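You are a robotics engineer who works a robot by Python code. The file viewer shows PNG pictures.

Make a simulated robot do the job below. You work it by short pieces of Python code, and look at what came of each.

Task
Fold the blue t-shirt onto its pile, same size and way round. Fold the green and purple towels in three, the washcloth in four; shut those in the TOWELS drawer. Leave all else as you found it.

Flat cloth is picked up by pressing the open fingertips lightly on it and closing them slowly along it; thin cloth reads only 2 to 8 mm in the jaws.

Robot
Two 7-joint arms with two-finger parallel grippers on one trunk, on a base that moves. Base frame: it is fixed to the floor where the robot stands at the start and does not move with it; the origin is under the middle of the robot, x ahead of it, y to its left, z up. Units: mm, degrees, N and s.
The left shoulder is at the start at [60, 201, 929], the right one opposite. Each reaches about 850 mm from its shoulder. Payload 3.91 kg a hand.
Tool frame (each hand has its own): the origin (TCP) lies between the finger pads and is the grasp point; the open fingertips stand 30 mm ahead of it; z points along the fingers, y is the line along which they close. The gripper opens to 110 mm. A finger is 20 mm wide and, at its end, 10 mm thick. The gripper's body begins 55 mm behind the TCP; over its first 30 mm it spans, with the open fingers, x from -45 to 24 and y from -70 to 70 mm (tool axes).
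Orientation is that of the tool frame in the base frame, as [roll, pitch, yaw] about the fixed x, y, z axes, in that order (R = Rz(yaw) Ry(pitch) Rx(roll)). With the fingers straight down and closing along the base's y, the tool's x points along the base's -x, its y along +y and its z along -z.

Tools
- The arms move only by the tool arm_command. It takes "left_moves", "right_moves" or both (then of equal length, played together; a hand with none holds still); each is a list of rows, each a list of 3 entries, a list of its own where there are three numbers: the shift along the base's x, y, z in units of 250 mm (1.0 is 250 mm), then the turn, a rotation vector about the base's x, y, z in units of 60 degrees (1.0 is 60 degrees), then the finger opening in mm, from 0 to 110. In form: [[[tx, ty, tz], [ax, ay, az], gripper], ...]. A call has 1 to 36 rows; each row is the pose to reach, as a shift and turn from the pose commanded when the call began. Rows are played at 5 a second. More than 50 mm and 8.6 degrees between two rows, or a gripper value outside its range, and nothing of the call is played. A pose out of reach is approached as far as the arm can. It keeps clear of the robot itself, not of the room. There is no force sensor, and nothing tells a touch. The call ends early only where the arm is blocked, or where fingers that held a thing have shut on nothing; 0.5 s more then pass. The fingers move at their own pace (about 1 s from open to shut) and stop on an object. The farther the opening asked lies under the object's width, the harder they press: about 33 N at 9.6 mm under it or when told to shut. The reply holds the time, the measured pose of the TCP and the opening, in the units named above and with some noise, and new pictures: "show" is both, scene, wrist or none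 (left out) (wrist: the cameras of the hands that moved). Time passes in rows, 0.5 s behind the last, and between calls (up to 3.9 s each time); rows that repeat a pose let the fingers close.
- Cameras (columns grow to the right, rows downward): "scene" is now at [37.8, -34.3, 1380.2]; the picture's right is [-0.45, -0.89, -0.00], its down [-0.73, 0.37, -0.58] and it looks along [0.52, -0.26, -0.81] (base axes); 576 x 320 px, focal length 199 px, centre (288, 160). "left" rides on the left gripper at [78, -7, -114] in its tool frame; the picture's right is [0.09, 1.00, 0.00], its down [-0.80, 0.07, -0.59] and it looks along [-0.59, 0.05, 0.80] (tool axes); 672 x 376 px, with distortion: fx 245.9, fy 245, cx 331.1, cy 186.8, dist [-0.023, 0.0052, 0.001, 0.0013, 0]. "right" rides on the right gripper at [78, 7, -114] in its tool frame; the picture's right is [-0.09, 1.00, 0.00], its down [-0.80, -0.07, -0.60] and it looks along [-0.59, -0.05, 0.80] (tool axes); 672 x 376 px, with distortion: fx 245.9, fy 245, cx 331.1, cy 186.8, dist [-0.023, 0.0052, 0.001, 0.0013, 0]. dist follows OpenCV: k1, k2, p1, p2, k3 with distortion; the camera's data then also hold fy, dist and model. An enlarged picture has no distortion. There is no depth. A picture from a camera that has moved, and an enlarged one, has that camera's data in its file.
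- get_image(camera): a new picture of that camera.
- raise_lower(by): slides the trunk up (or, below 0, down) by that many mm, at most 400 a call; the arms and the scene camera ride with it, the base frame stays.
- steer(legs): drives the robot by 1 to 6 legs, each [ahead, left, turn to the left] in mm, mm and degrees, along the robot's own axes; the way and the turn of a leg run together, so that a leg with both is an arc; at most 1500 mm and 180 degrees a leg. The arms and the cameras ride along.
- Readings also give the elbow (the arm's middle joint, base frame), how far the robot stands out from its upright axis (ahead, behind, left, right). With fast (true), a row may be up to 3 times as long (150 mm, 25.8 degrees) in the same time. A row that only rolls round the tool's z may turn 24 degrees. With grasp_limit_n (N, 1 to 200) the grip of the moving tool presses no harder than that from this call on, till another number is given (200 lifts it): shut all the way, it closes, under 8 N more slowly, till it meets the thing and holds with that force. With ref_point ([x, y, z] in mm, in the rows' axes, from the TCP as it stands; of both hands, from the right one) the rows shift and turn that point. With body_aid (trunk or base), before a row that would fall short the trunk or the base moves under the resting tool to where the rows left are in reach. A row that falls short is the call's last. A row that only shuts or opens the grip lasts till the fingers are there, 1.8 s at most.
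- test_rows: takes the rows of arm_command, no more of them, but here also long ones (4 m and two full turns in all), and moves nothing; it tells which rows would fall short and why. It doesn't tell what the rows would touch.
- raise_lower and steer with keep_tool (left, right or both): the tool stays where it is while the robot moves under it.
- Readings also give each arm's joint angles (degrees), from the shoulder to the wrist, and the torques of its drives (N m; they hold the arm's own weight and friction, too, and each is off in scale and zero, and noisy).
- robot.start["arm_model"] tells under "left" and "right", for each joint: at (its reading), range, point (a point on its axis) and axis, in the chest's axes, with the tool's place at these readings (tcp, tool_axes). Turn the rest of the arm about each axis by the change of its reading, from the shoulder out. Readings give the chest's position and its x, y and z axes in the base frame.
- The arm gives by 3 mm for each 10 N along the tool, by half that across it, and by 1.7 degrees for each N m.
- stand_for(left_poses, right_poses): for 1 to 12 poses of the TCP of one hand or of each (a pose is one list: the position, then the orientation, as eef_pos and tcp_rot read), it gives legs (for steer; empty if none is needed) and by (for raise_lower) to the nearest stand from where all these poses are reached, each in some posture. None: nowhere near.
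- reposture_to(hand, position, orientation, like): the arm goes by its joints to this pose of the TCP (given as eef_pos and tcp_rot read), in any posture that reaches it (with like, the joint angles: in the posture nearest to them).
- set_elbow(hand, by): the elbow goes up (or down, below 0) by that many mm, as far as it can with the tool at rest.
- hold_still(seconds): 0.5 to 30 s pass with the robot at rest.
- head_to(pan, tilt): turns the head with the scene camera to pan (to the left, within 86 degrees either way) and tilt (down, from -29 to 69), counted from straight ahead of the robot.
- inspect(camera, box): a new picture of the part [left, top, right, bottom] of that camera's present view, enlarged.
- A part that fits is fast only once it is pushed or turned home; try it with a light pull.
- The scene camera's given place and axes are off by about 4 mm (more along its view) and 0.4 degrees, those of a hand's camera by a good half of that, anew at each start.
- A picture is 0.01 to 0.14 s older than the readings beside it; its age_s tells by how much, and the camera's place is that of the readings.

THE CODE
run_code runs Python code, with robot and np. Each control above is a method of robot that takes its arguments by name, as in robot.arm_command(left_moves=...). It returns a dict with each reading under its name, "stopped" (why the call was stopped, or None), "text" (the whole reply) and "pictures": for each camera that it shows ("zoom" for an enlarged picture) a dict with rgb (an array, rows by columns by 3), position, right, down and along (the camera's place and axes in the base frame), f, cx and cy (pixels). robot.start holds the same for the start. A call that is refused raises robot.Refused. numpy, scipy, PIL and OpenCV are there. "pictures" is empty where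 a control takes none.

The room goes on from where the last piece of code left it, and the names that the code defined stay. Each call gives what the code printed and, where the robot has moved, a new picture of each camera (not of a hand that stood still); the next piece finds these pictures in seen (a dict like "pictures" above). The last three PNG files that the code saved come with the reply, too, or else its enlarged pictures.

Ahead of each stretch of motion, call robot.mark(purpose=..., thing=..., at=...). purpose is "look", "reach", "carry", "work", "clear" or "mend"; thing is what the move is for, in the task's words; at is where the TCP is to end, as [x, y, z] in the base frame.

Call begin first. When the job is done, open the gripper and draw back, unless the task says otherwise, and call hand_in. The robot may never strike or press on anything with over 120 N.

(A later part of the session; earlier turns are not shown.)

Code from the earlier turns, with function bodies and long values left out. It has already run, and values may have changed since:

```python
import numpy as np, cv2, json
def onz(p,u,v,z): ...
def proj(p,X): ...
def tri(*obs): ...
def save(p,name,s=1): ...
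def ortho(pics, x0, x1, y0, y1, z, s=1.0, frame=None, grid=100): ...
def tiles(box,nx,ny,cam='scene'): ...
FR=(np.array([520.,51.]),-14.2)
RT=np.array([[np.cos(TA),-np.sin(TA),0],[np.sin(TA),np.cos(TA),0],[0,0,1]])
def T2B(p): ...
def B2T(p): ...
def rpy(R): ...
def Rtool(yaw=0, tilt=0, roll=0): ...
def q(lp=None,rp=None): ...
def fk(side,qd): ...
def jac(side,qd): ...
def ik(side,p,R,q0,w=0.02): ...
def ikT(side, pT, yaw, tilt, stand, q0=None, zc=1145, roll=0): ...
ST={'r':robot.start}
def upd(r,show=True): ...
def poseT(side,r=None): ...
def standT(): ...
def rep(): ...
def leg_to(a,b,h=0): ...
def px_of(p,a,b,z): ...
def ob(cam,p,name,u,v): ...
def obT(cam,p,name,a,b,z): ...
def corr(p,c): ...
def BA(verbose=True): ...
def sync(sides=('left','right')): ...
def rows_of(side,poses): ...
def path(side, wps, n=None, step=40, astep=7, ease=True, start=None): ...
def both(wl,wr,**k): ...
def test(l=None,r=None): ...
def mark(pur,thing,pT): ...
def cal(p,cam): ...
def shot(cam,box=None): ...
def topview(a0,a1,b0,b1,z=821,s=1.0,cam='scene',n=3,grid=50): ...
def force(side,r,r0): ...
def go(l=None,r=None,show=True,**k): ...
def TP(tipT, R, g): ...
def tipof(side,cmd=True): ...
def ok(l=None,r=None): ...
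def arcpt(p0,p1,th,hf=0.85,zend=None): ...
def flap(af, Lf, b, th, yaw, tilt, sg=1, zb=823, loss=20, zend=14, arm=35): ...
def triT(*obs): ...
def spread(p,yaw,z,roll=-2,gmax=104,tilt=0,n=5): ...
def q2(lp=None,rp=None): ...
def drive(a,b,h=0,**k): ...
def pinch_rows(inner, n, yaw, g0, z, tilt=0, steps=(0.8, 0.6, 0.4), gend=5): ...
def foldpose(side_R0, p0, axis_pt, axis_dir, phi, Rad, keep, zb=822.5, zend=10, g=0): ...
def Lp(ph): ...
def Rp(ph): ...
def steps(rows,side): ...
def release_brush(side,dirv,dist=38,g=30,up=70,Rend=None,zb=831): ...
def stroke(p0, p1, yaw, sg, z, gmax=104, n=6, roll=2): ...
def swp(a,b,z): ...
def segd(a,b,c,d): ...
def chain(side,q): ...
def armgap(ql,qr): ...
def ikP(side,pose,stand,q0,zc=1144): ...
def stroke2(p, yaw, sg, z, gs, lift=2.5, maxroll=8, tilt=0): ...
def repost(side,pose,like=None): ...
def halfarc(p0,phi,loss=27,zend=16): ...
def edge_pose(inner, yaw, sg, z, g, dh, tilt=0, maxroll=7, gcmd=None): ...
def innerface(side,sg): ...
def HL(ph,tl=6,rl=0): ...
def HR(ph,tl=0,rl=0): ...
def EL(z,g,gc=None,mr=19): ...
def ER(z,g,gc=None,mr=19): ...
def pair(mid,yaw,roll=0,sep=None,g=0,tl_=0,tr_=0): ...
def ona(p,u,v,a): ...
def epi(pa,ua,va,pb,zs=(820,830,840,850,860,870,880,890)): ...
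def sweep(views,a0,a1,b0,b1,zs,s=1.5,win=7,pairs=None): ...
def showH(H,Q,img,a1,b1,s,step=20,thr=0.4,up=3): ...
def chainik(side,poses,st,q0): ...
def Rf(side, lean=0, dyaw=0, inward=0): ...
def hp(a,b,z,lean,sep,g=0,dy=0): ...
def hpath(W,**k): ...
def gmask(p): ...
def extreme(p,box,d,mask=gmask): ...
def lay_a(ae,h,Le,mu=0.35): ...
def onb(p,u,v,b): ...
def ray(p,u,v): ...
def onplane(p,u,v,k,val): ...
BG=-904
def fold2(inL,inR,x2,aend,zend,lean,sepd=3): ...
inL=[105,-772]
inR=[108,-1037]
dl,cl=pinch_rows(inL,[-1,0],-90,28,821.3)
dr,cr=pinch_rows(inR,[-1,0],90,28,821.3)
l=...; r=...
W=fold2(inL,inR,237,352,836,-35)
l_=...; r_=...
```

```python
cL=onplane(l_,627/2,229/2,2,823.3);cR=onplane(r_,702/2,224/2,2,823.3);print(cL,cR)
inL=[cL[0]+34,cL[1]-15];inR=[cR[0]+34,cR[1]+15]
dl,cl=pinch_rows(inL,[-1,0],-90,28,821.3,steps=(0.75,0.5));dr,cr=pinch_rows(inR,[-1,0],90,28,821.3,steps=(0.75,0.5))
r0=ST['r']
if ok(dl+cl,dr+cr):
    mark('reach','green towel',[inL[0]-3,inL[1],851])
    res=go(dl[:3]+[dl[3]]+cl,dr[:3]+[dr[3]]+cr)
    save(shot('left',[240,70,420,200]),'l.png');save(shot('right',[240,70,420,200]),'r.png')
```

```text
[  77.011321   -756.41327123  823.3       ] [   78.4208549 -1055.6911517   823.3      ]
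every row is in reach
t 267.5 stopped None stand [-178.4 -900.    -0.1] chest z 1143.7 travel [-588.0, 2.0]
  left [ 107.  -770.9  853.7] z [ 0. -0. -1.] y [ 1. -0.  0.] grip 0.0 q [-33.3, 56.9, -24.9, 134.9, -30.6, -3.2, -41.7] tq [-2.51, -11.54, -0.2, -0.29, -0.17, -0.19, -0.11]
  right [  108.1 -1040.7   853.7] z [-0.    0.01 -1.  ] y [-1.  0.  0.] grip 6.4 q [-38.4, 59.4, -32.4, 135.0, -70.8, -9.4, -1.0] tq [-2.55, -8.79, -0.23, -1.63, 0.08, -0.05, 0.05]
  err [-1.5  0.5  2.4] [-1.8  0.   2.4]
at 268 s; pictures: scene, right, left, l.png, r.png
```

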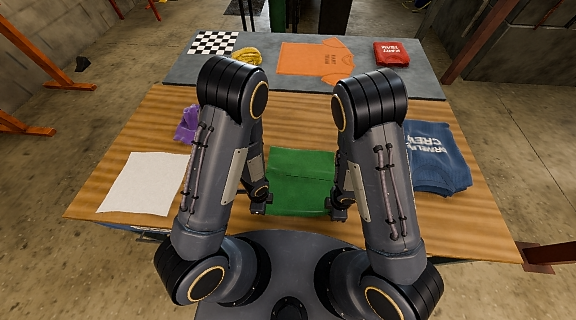

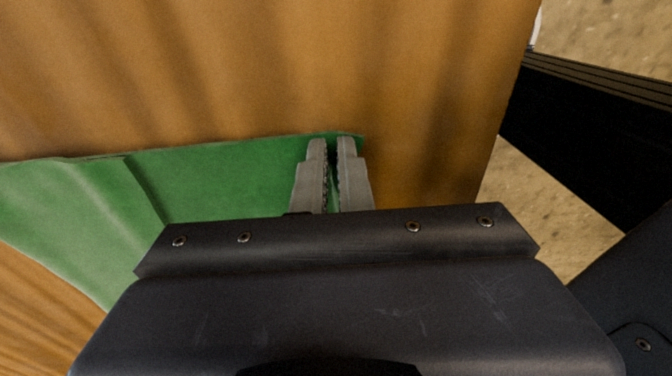

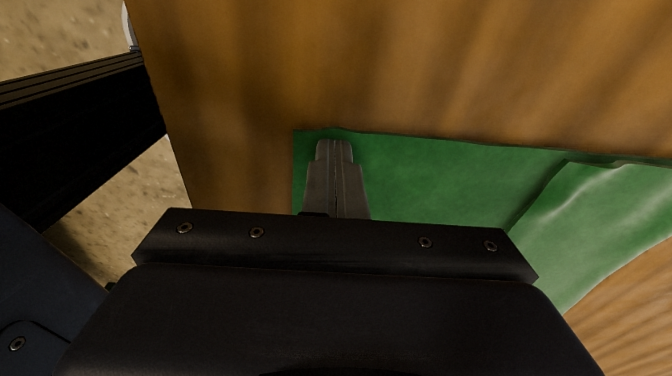

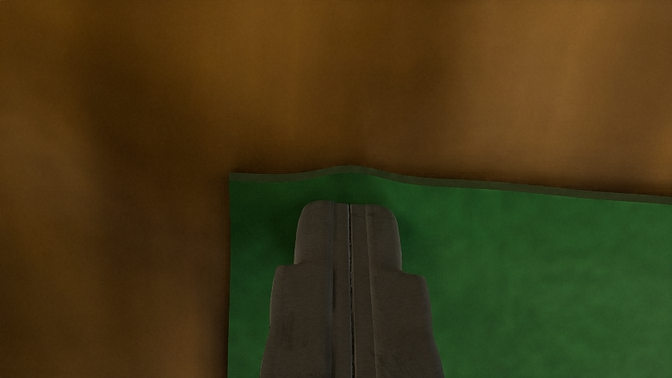

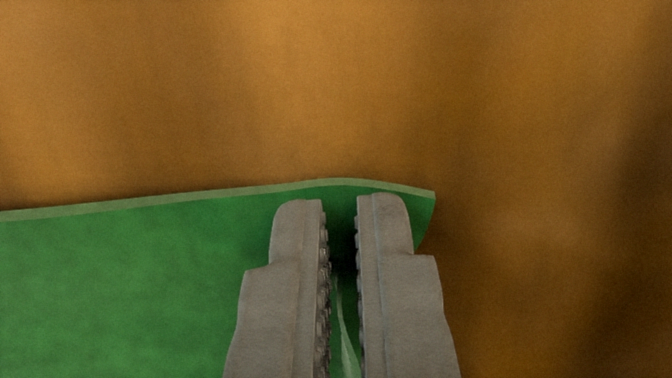

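```python
save(shot('right',[270,110,400,220]),'r.png',1.5);save(shot('left',[260,100,400,220]),'l.png',1.5)
save(topview(30,230,-1100,-700,z=824,s=2.6),'tv.png')
l_=shot('left');print(onplane(l_,293.5,130.5,2,823.3))
```

```text
[  82.24840045 -757.55941016  823.3       ]
at 268 s; pictures: r.png, l.png, tv.png
```

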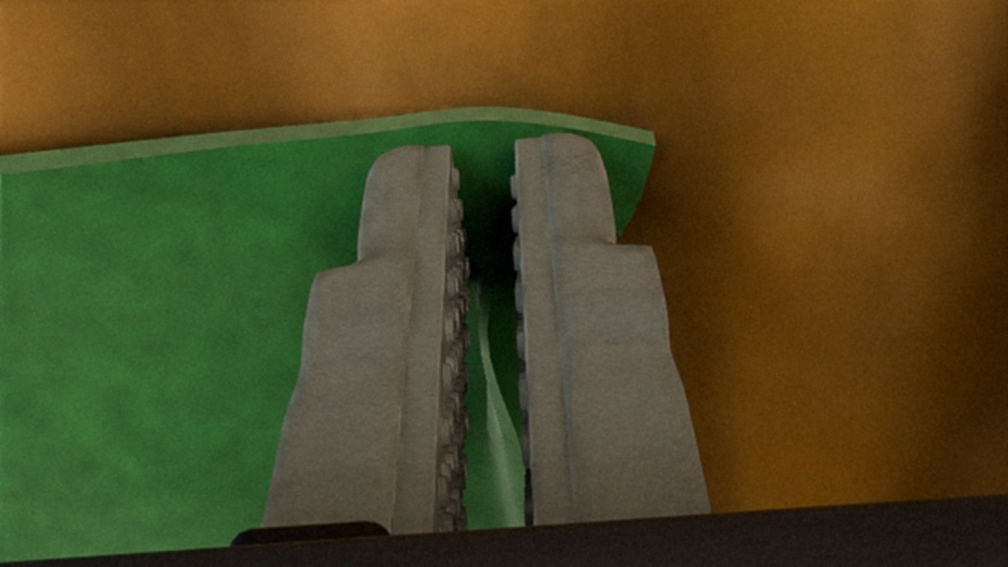

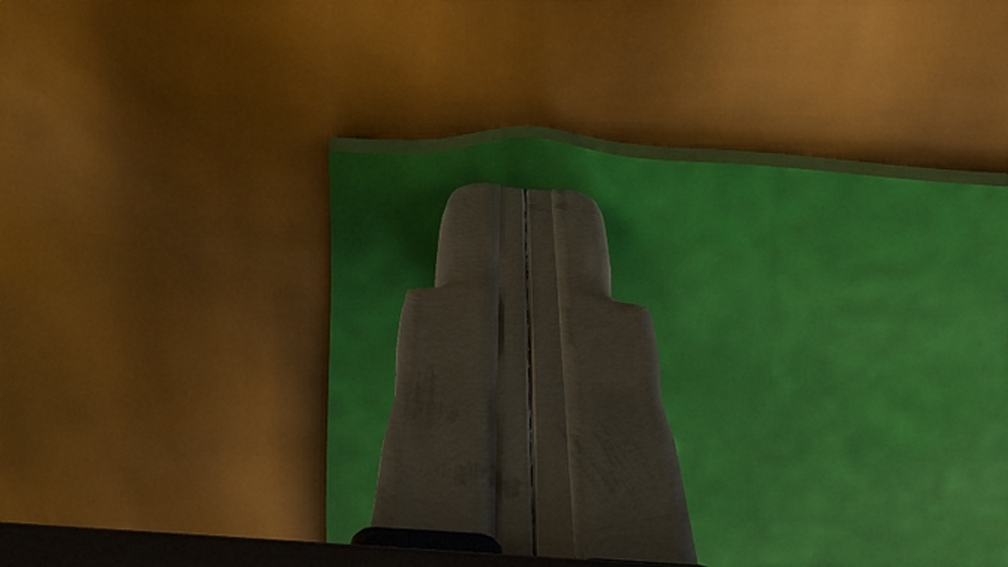

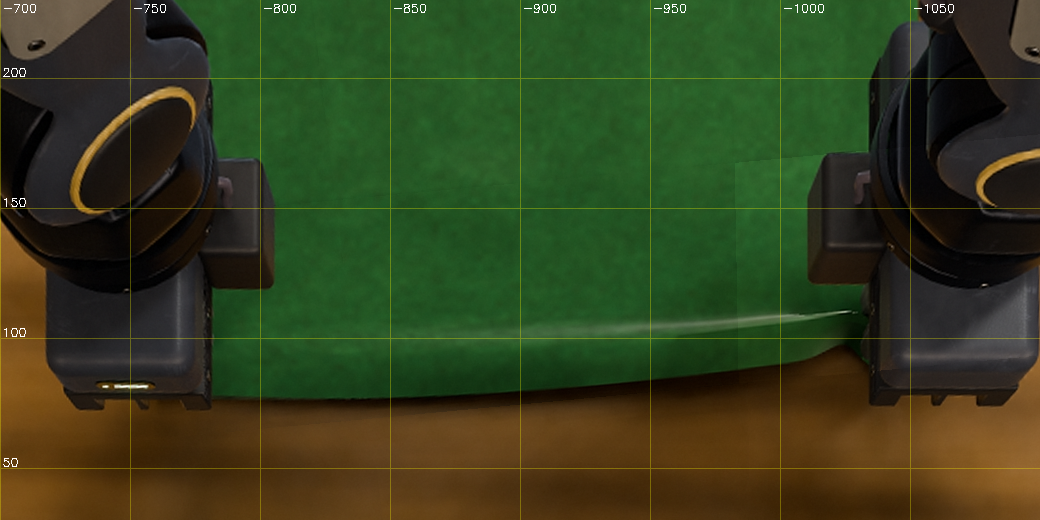

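```python
inL=[126,-772]
dl,cl=pinch_rows(inL,[-1,0],-90,38,820.8,steps=(0.85,0.7,0.55,0.4))
l=[TP([108,-771.5,832],Rf('left'),0),TP([107,-772,833],Rf('left'),38),TP([107,-772,833],Rf('left'),38)]+dl[1:]+cl
if ok(l):
    mark('mend','green towel',[123,-772,851])
    res=go(l)
    save(shot('left',[260,100,400,220]),'l.png',1.5)
```

```text
every row is in reach
t 270.3 stopped None stand [-178.4 -900.    -0.1] chest z 1143.7 travel [-588.0, 2.0]
  left [ 121.5 -772.1  853.4] z [-0.  0. -1.] y [ 1. -0. -0.] grip 6.3 q [-31.0, 56.0, -23.2, 132.1, -31.4, 0.2, -42.1] tq [-2.6, -10.9, -0.36, -1.06, -0.18, -0.4, -0.14]
  right [  108.6 -1040.6   853.9] z [ 0.    0.01 -1.  ] y [-1.  0.  0.] grip 6.4 q [-38.3, 59.3, -32.3, 134.9, -70.9, -9.2, -0.9] tq [-2.84, -8.55, -0.24, -0.97, 0.08, -0.01, 0.03]
  err [-2.  -0.1  2.6] [-1.3  0.1  2.6]
at 270 s; pictures: scene, left, l.png
```

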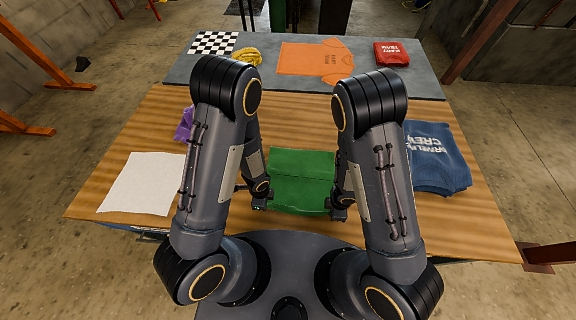

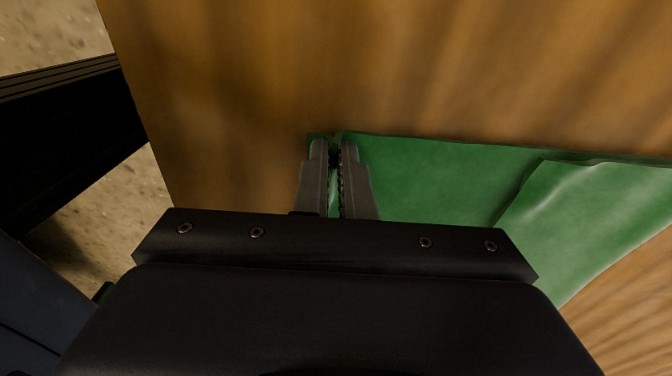

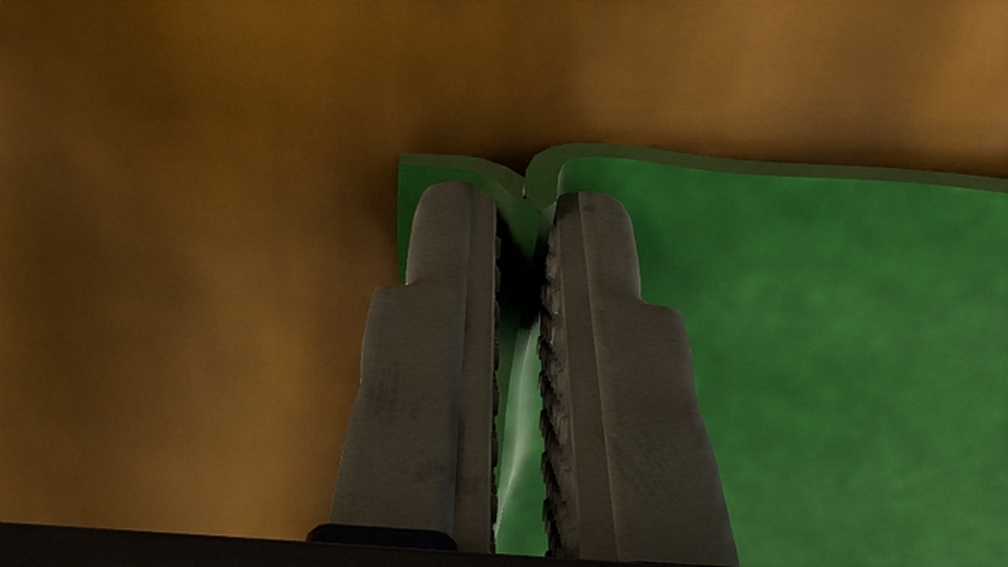

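```python
def arc2(side,p0,x2,aend,zend,lean,db=0,zb=823):
    a0,b=p0;d=x2-a0;b2=b+db;e=aend-x2+15
    P=[([a0+2,b,zb+19],0),([x2-0.63*d,b2,zb+0.63*d],0.25),([x2-8,b2,zb+0.95*d],0.55),([x2+0.60*e,b2,zb+4+0.63*e],0.9),([aend-8,b2,zend+22],1)]
    return [TP(p,Rf(side,lean*k),0) for p,k in P]
l,r=both(arc2('left',(123,-772),242,346,836,-35,-1),arc2('right',(110,-1040.7),242,357,836,-35,1.5),step=24,astep=6)
print(len(l))
if ok(l,r):
    mark('work','green towel',[355,-773,883])
    res=go(l,r)
    save(topview(180,480,-1100,-700,z=832,s=2.4),'tv.png');l_=shot('left');r_=shot('right');save(l_,'l.png',2);save(r_,'r.png',2)
```

```text
15
every row is in reach
t 273.7 stopped None stand [-178.4 -900.    -0.1] chest z 1143.5 travel [-588.0, 2.0]
  left [ 354.3 -773.1  882.5] z [-0.57  0.   -0.82] y [ 0.82  0.   -0.57] grip 5.5 q [-3.8, 78.5, -0.7, 46.0, -13.6, 92.4, -76.1] tq [-6.58, -20.72, 1.69, -3.77, 0.01, 0.45, 0.03]
  right [  366.  -1039.3   883. ] z [-0.57 -0.   -0.82] y [-0.82  0.    0.57] grip 6.3 q [2.3, 81.4, 15.6, 40.6, -28.9, 97.7, -72.0] tq [-6.94, -17.67, 2.66, -4.17, 0.15, 0.69, -0.03]
  err [-0.9 -0.1 -0.1] [-0.2 -0.1  0.4]
at 274 s; pictures: scene, right, left, tv.png, l.png, r.png
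```

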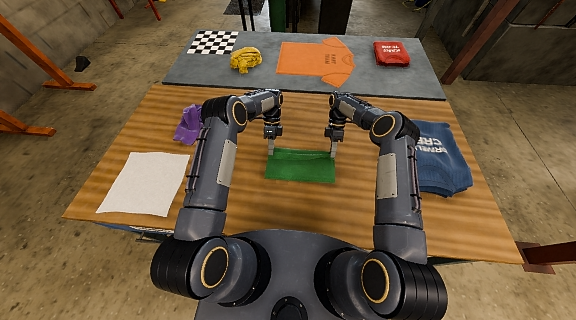

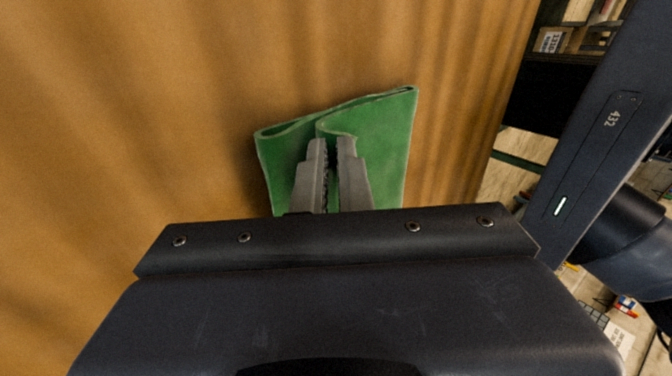

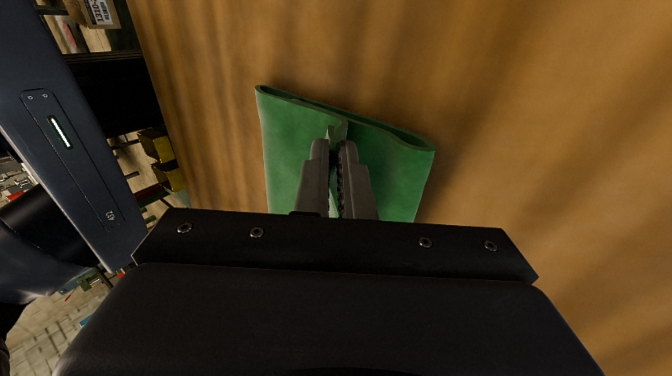

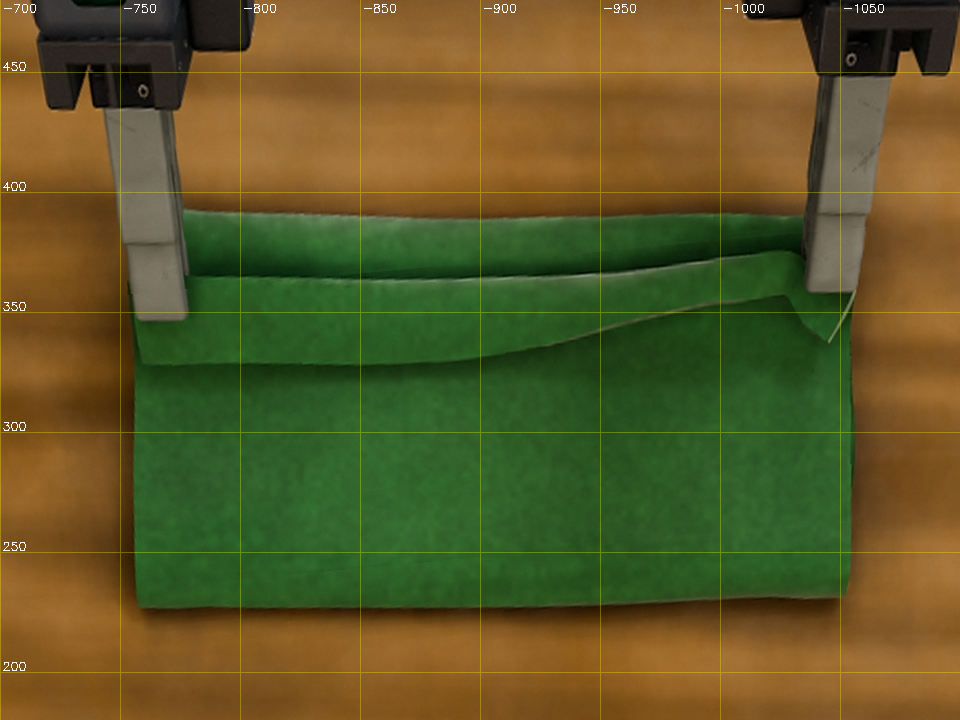

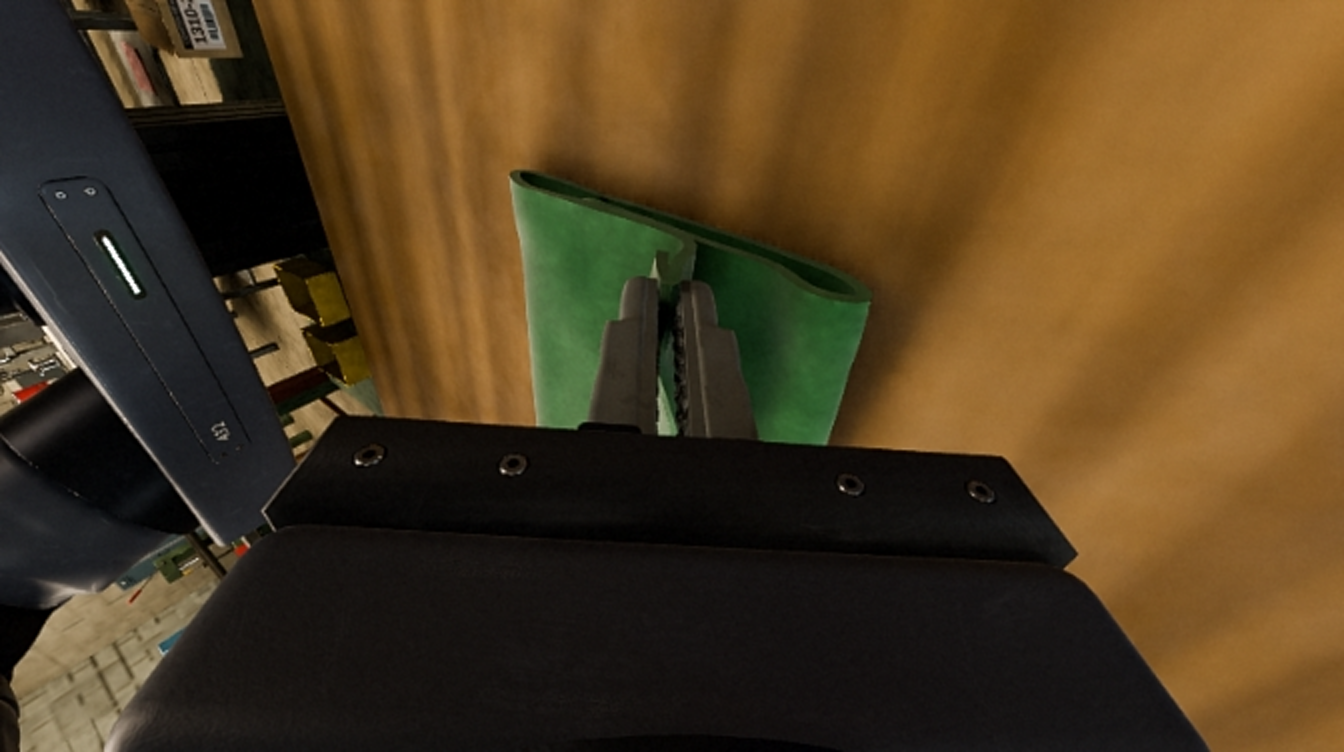

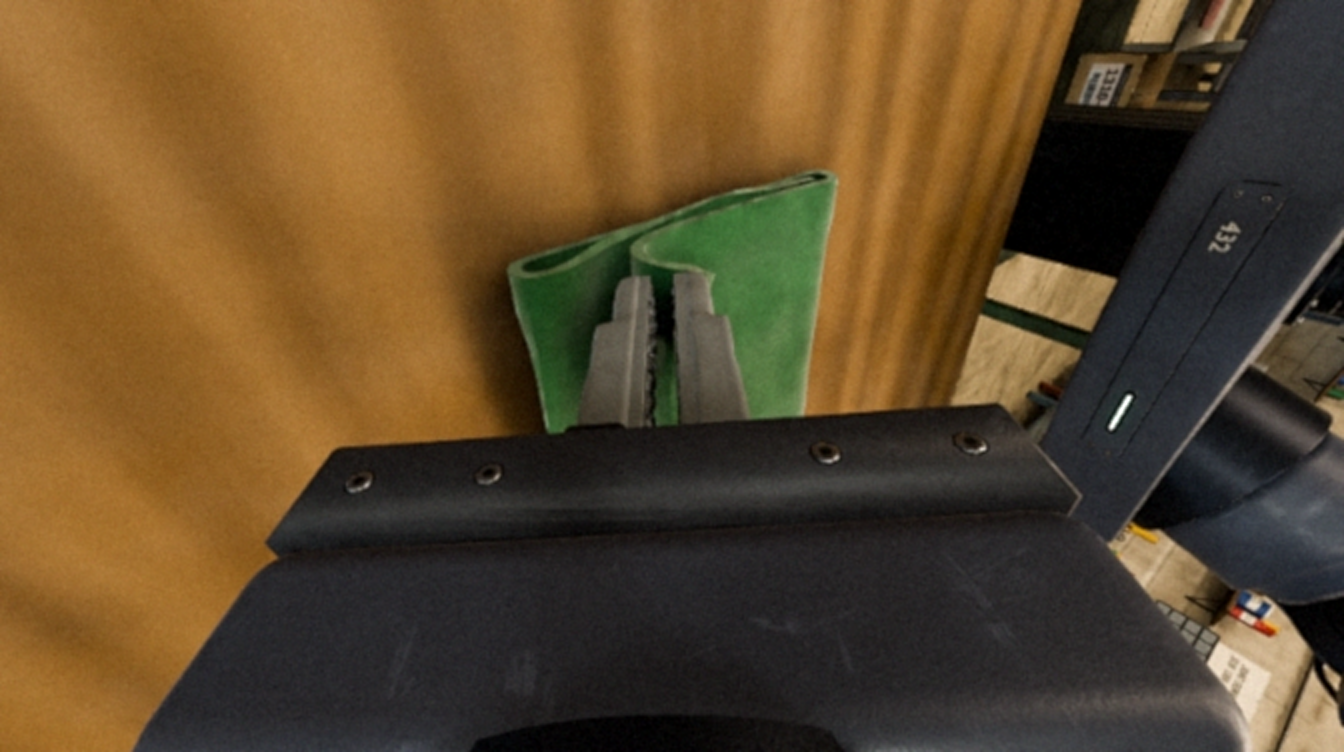

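```python
def rel2(side,a,b,z,lean,gs=(16,30,44,54)):
    sg=1 if side=='left' else -1
    R=Rf(side,lean);y=(RT.T@R)[:,1]*sg;inn=np.array([a,b,z])+y*2.5
    rows=[TP([a-3,b,z+8],R,0),TP([a,b,z],R,0)]+[TP(inn-y*g/2,R,g) for g in gs]
    g=gs[-1];out=[]
    for da,dz,ln in ((12,0,lean*0.85),(26,2,lean*0.68),(40,10,lean*0.5),(50,28,lean*0.33),(54,50,lean*0.15)):
        R=Rf(side,ln);y=(RT.T@R)[:,1]*sg
        out.append(TP(inn+[da,0,dz+3]-y*g/2,R,g))
    return rows,out
l1,l2=rel2('left',345,-773,843,-35);r1,r2=rel2('right',355,-1039.2,843,-35)
if ok(l1+l2,r1+r2):
    mark('clear','green towel',[375,-773,930])
    res=go(l1+l2,r1+r2)
    save(topview(180,480,-1100,-700,z=830,s=2.4),'tv.png');l_=shot('left');r_=shot('right');save(l_,'l.png',2);save(r_,'r.png',2)
```

```text
every row is in reach
t 276.9 stopped None stand [-178.3 -899.9   -0.1] chest z 1143.5 travel [-588.0, 2.0]
  left [ 376.1 -772.9  927.1] z [-0.09 -0.   -1.  ] y [ 1.    0.   -0.09] grip 54.2 q [-8.7, 58.0, -2.8, 75.2, -20.3, 56.2, -69.2] tq [-5.88, -17.77, 2.69, -4.0, 0.0, 0.01, -0.13]
  right [  386.4 -1039.    927. ] z [-0.09  0.   -1.  ] y [-1.   -0.    0.09] grip 54.0 q [1.9, 59.9, 14.5, 72.4, -36.6, 62.0, -61.5] tq [-5.46, -16.49, 3.8, -4.07, 0.07, -0.01, 0.05]
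  err [-0.8  0.1  0.2] [-0.5  0.2  0.1]
at 277 s; pictures: scene, right, left, tv.png, l.png, r.png
```

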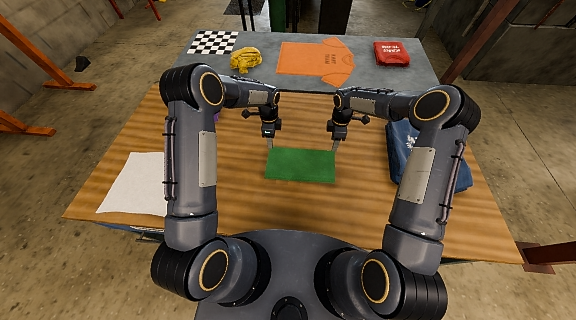

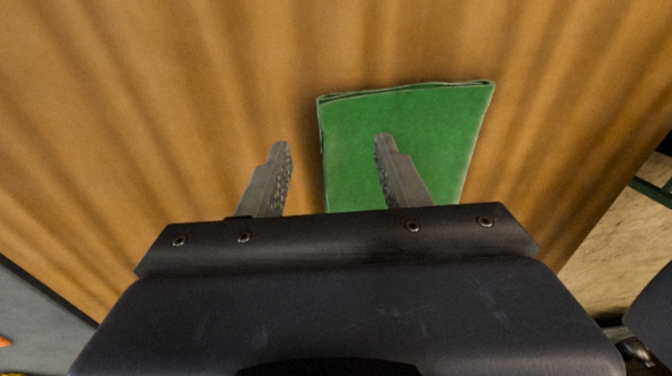

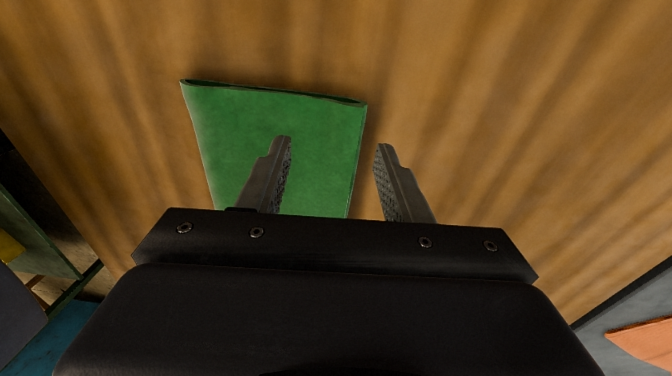

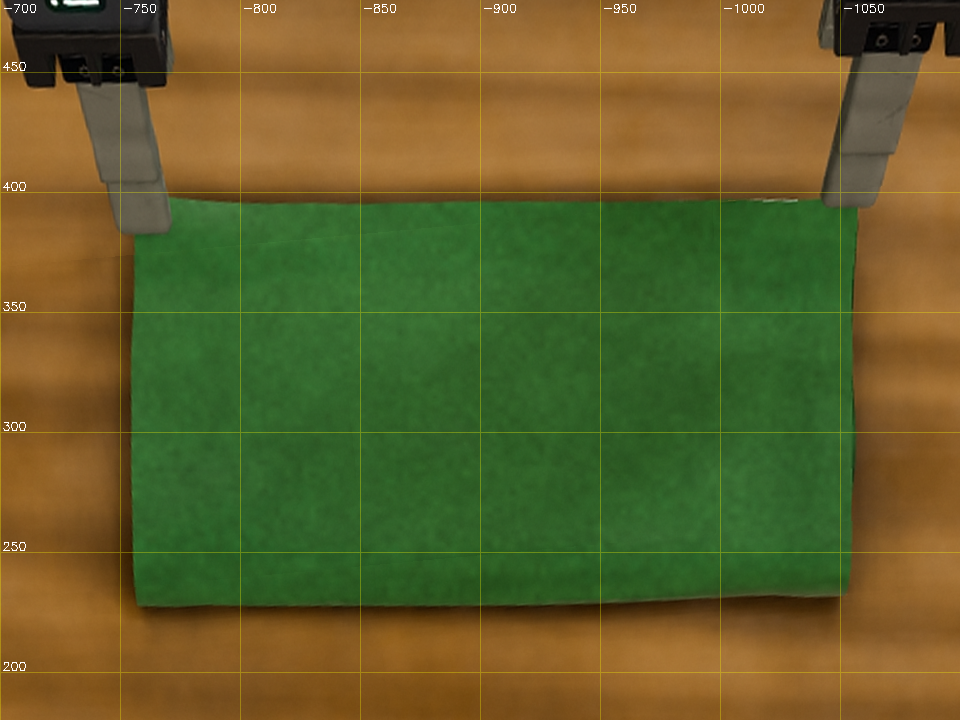

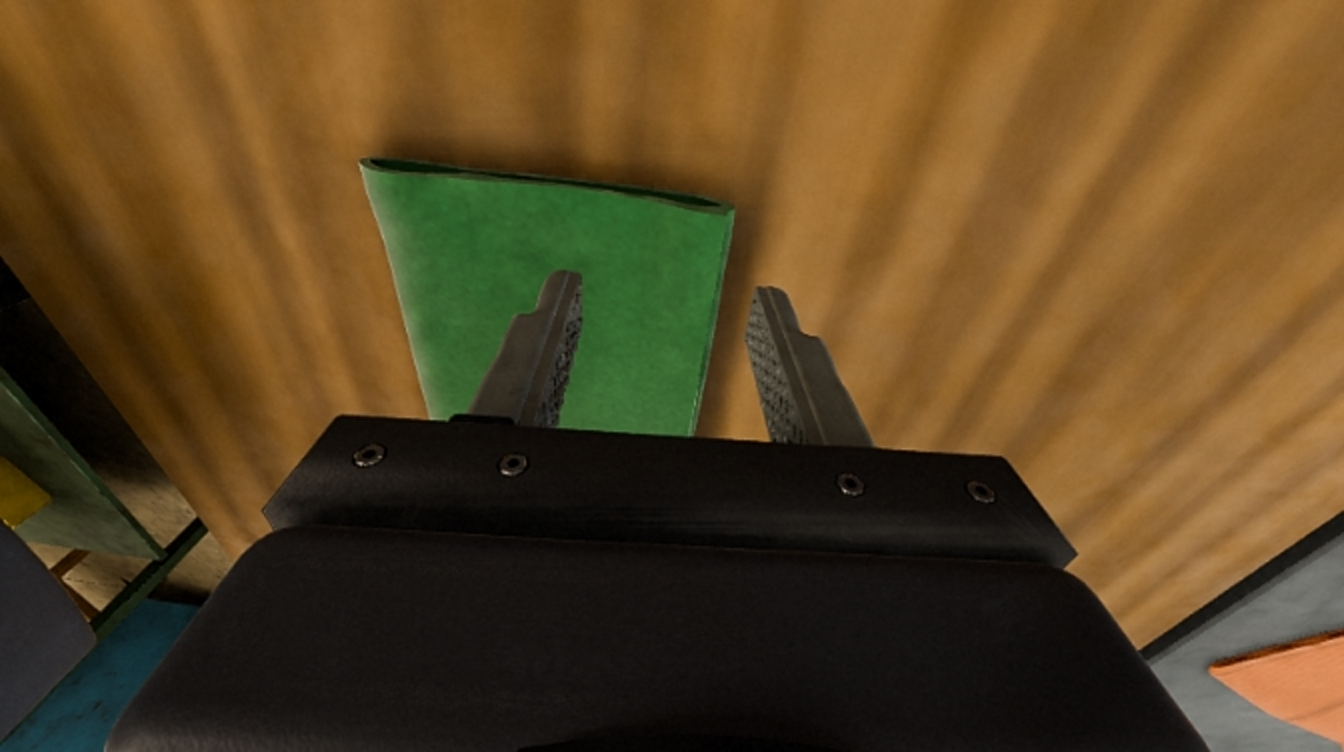

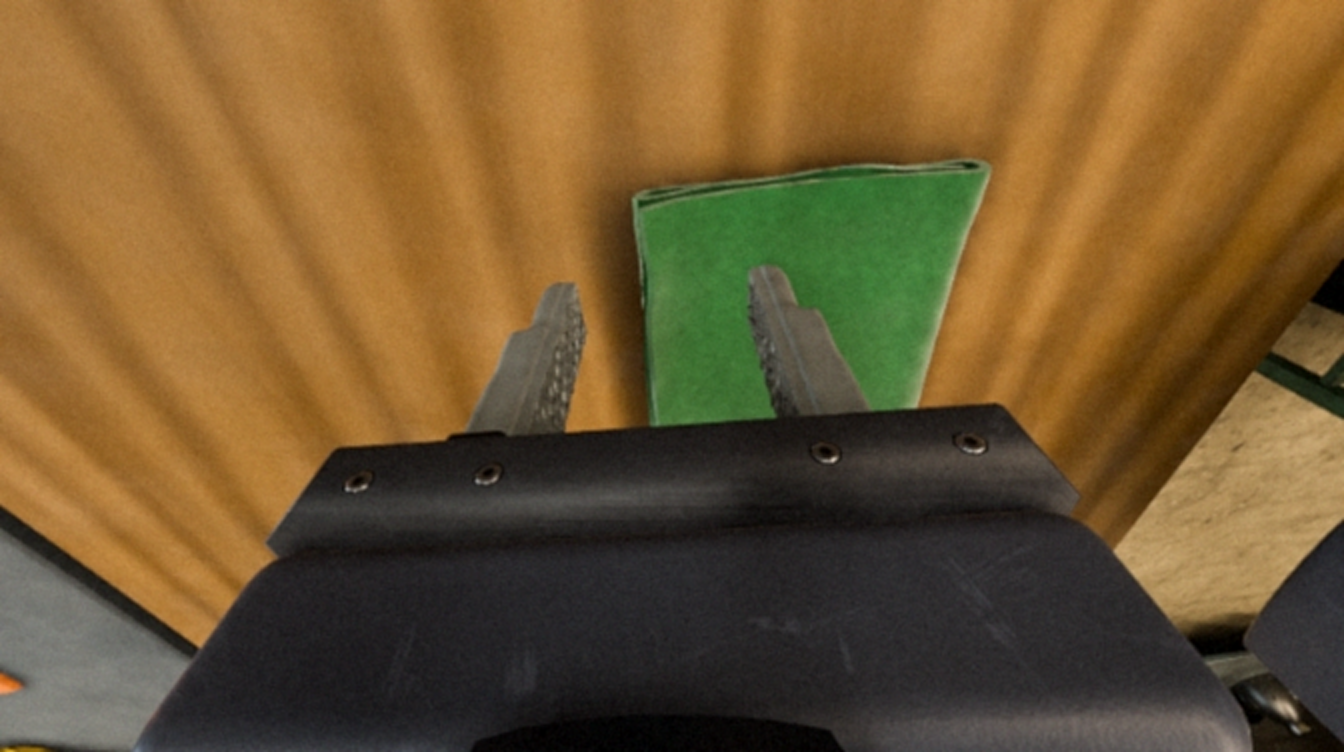

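```python
zA=shot('scene',[165,95,225,150]);save(zA,'z.png',2)
save(ortho(ST['tiles_scene'],340,700,-520,-230,830,3,frame=FR,grid=50),'tv_old.png') if False else None
save(shot('right'),'r.png',1)
```

```text
at 277 s; pictures: z.png, r.png
```

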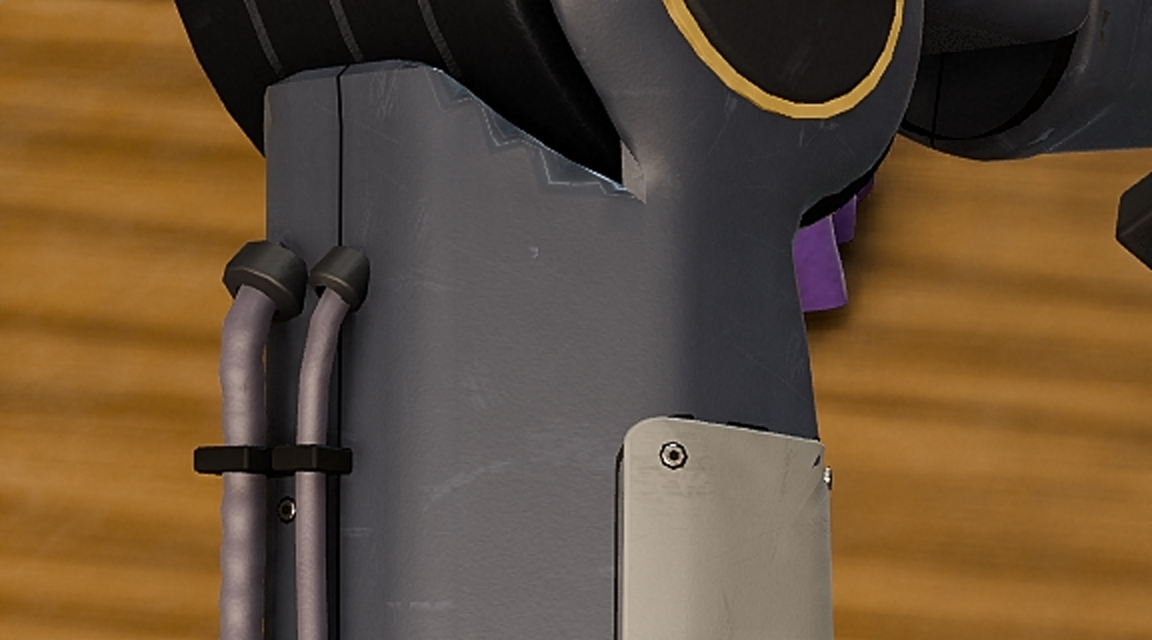

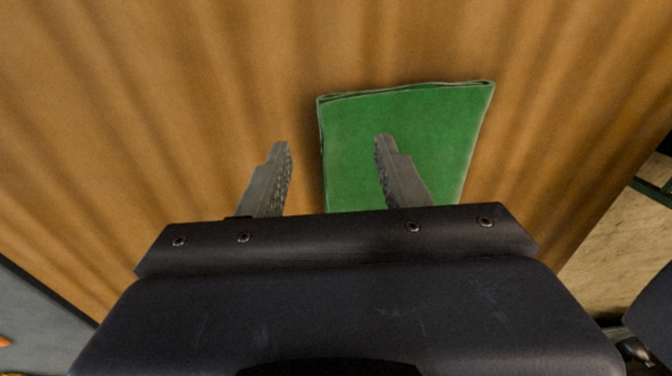

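```python
a0,b0,_=standT()
l,r=hpath([hp(a0+480,b0,1000,0,330,40)],step=40)
mark('reach','purple towel',[460,-215,1030])
go(l,r,show=False)
drive(-20,-385,0)
save(topview(330,700,-530,-220,z=830,s=3),'tv.png');l_=shot('left');r_=shot('right');save(l_,'l.png',2);save(r_,'r.png',2)
```

```text
t 281.8 stopped None stand [ -19.9 -386.6    0. ] chest z 1143.5 travel [-588.0, 2.0]
  left [ 457.2 -217.5 1030.5] z [ 0.  0. -1.] y [1. 0. 0.] grip 39.1 q [-11.2, 33.7, -3.5, 97.6, -22.4, 53.7, -67.5] tq [-4.48, -12.92, 2.38, -5.02, -0.22, -0.05, -0.02]
  right [ 458.  -547.6 1030.1] z [ 0.  0. -1.] y [-1. -0. -0.] grip 39.1 q [4.0, 35.2, 18.3, 97.5, -36.1, 58.5, -56.6] tq [-4.39, -11.55, 3.85, -4.82, 0.07, -0.04, -0.05]
at 282 s; pictures: scene, right, left, tv.png, l.png, r.png
```

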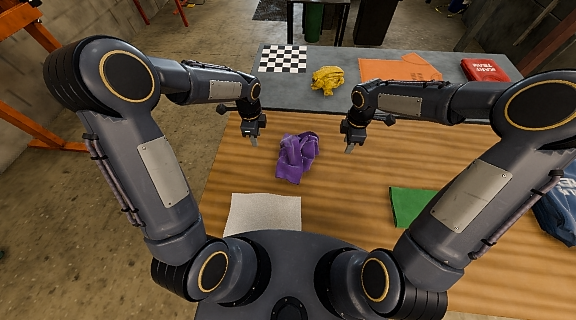

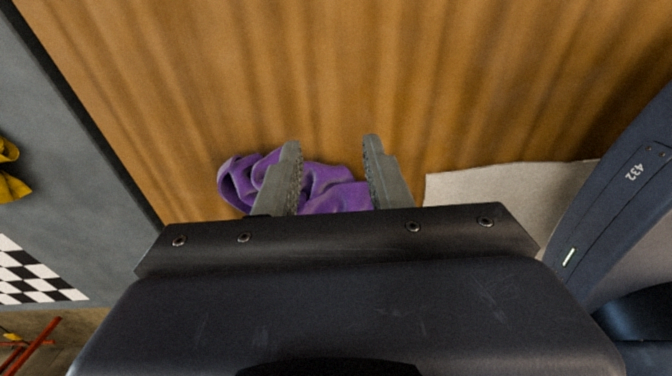

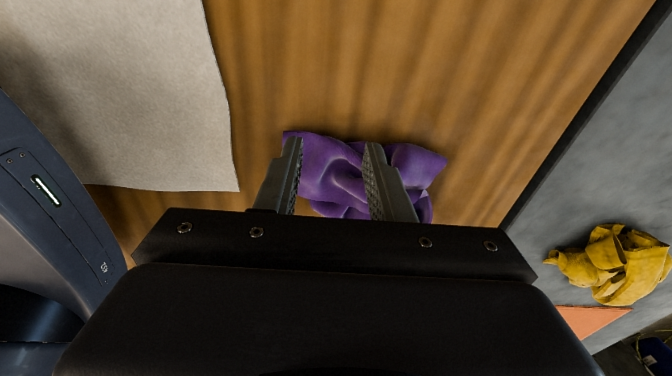

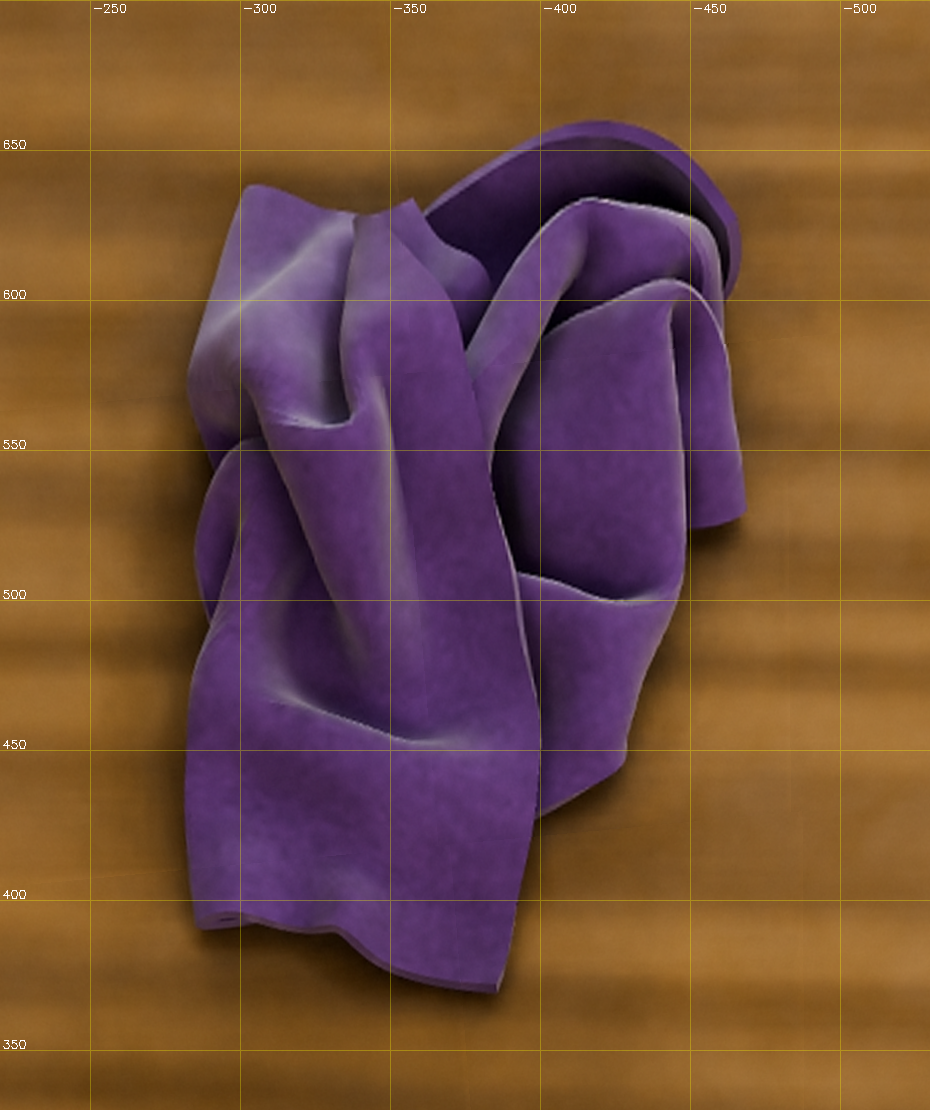

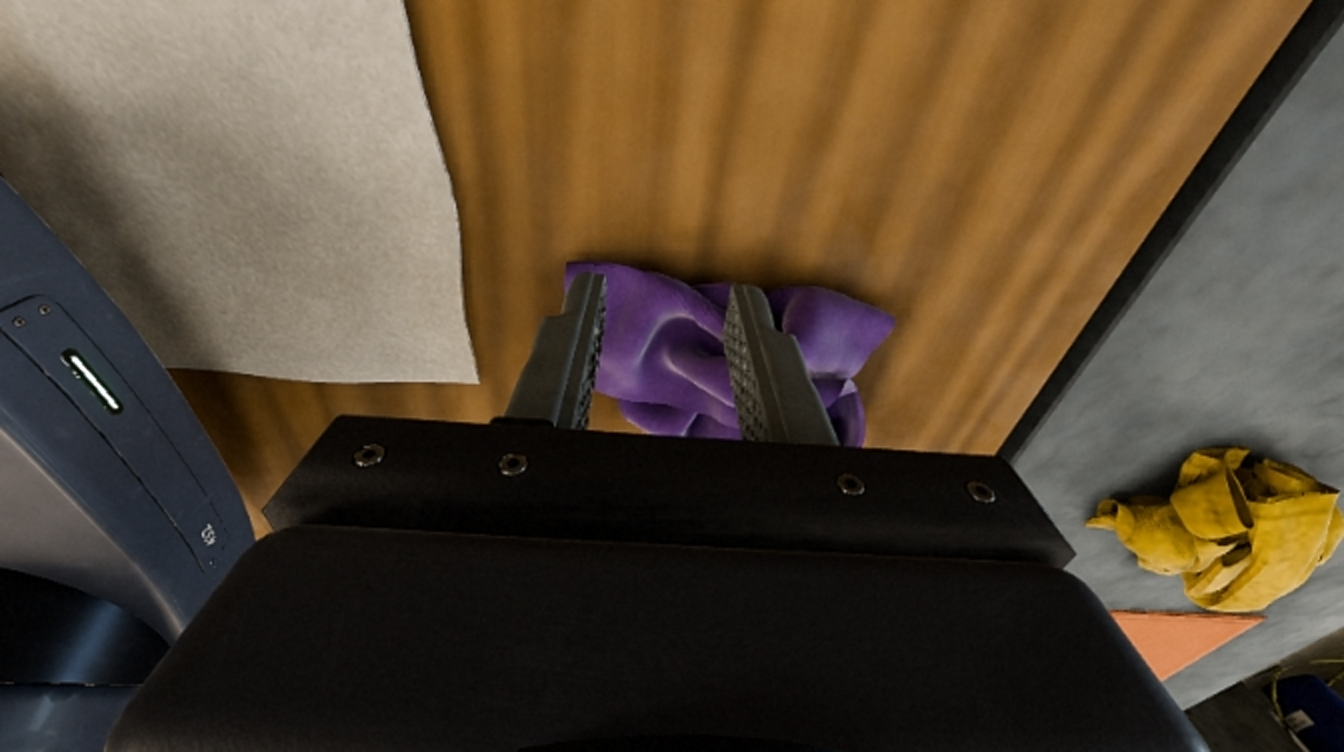

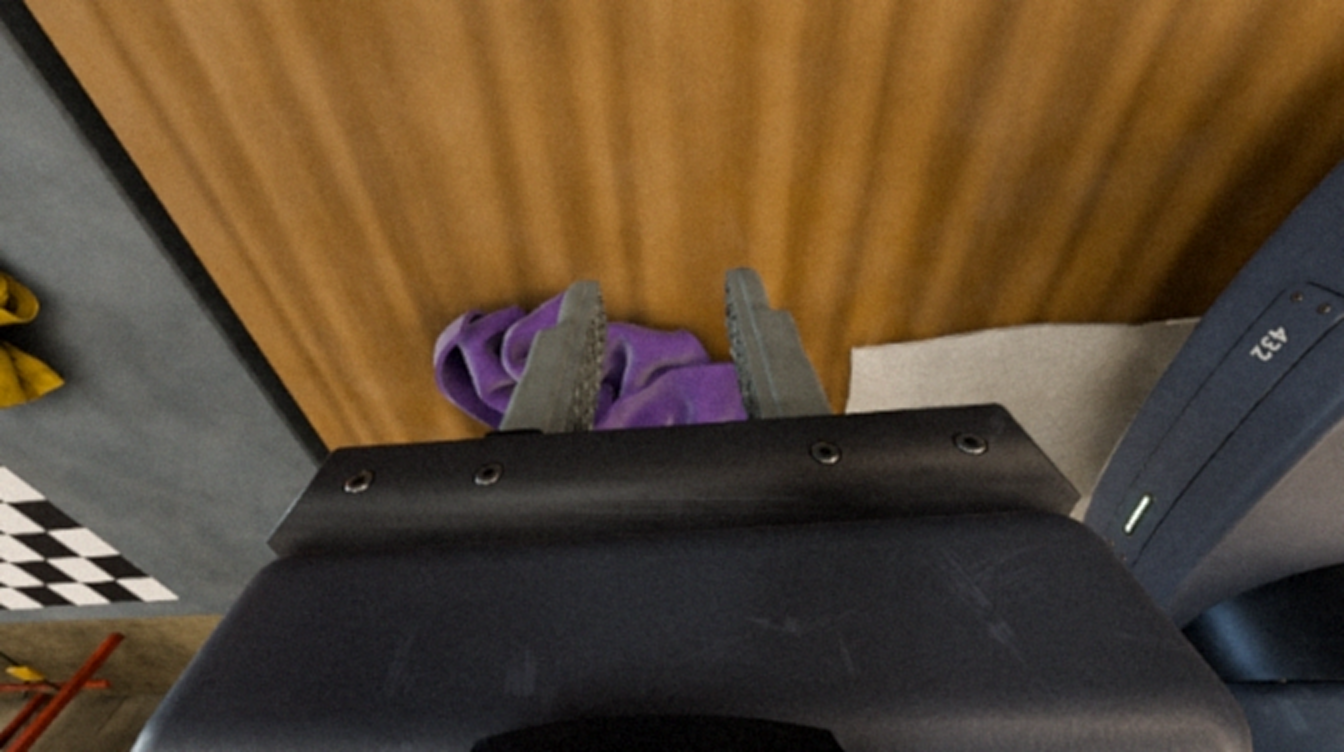

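```python
def bright(p,g=1.8):
    im=p['rgb'].astype(np.float32)/255;return (np.clip(im*g,0,1)**0.85*255).astype(np.uint8)
z1=shot('scene',[270,150,325,190]);save(bright(z1),'z1.png',2)
z2=shot('scene',[272,125,327,165]);save(bright(z2),'z2.png',2)
z3=shot('right',[205,135,385,220]);save(bright(z3,1.3),'z3.png',2)
```

```text
at 282 s; pictures: z1.png, z2.png, z3.png
```

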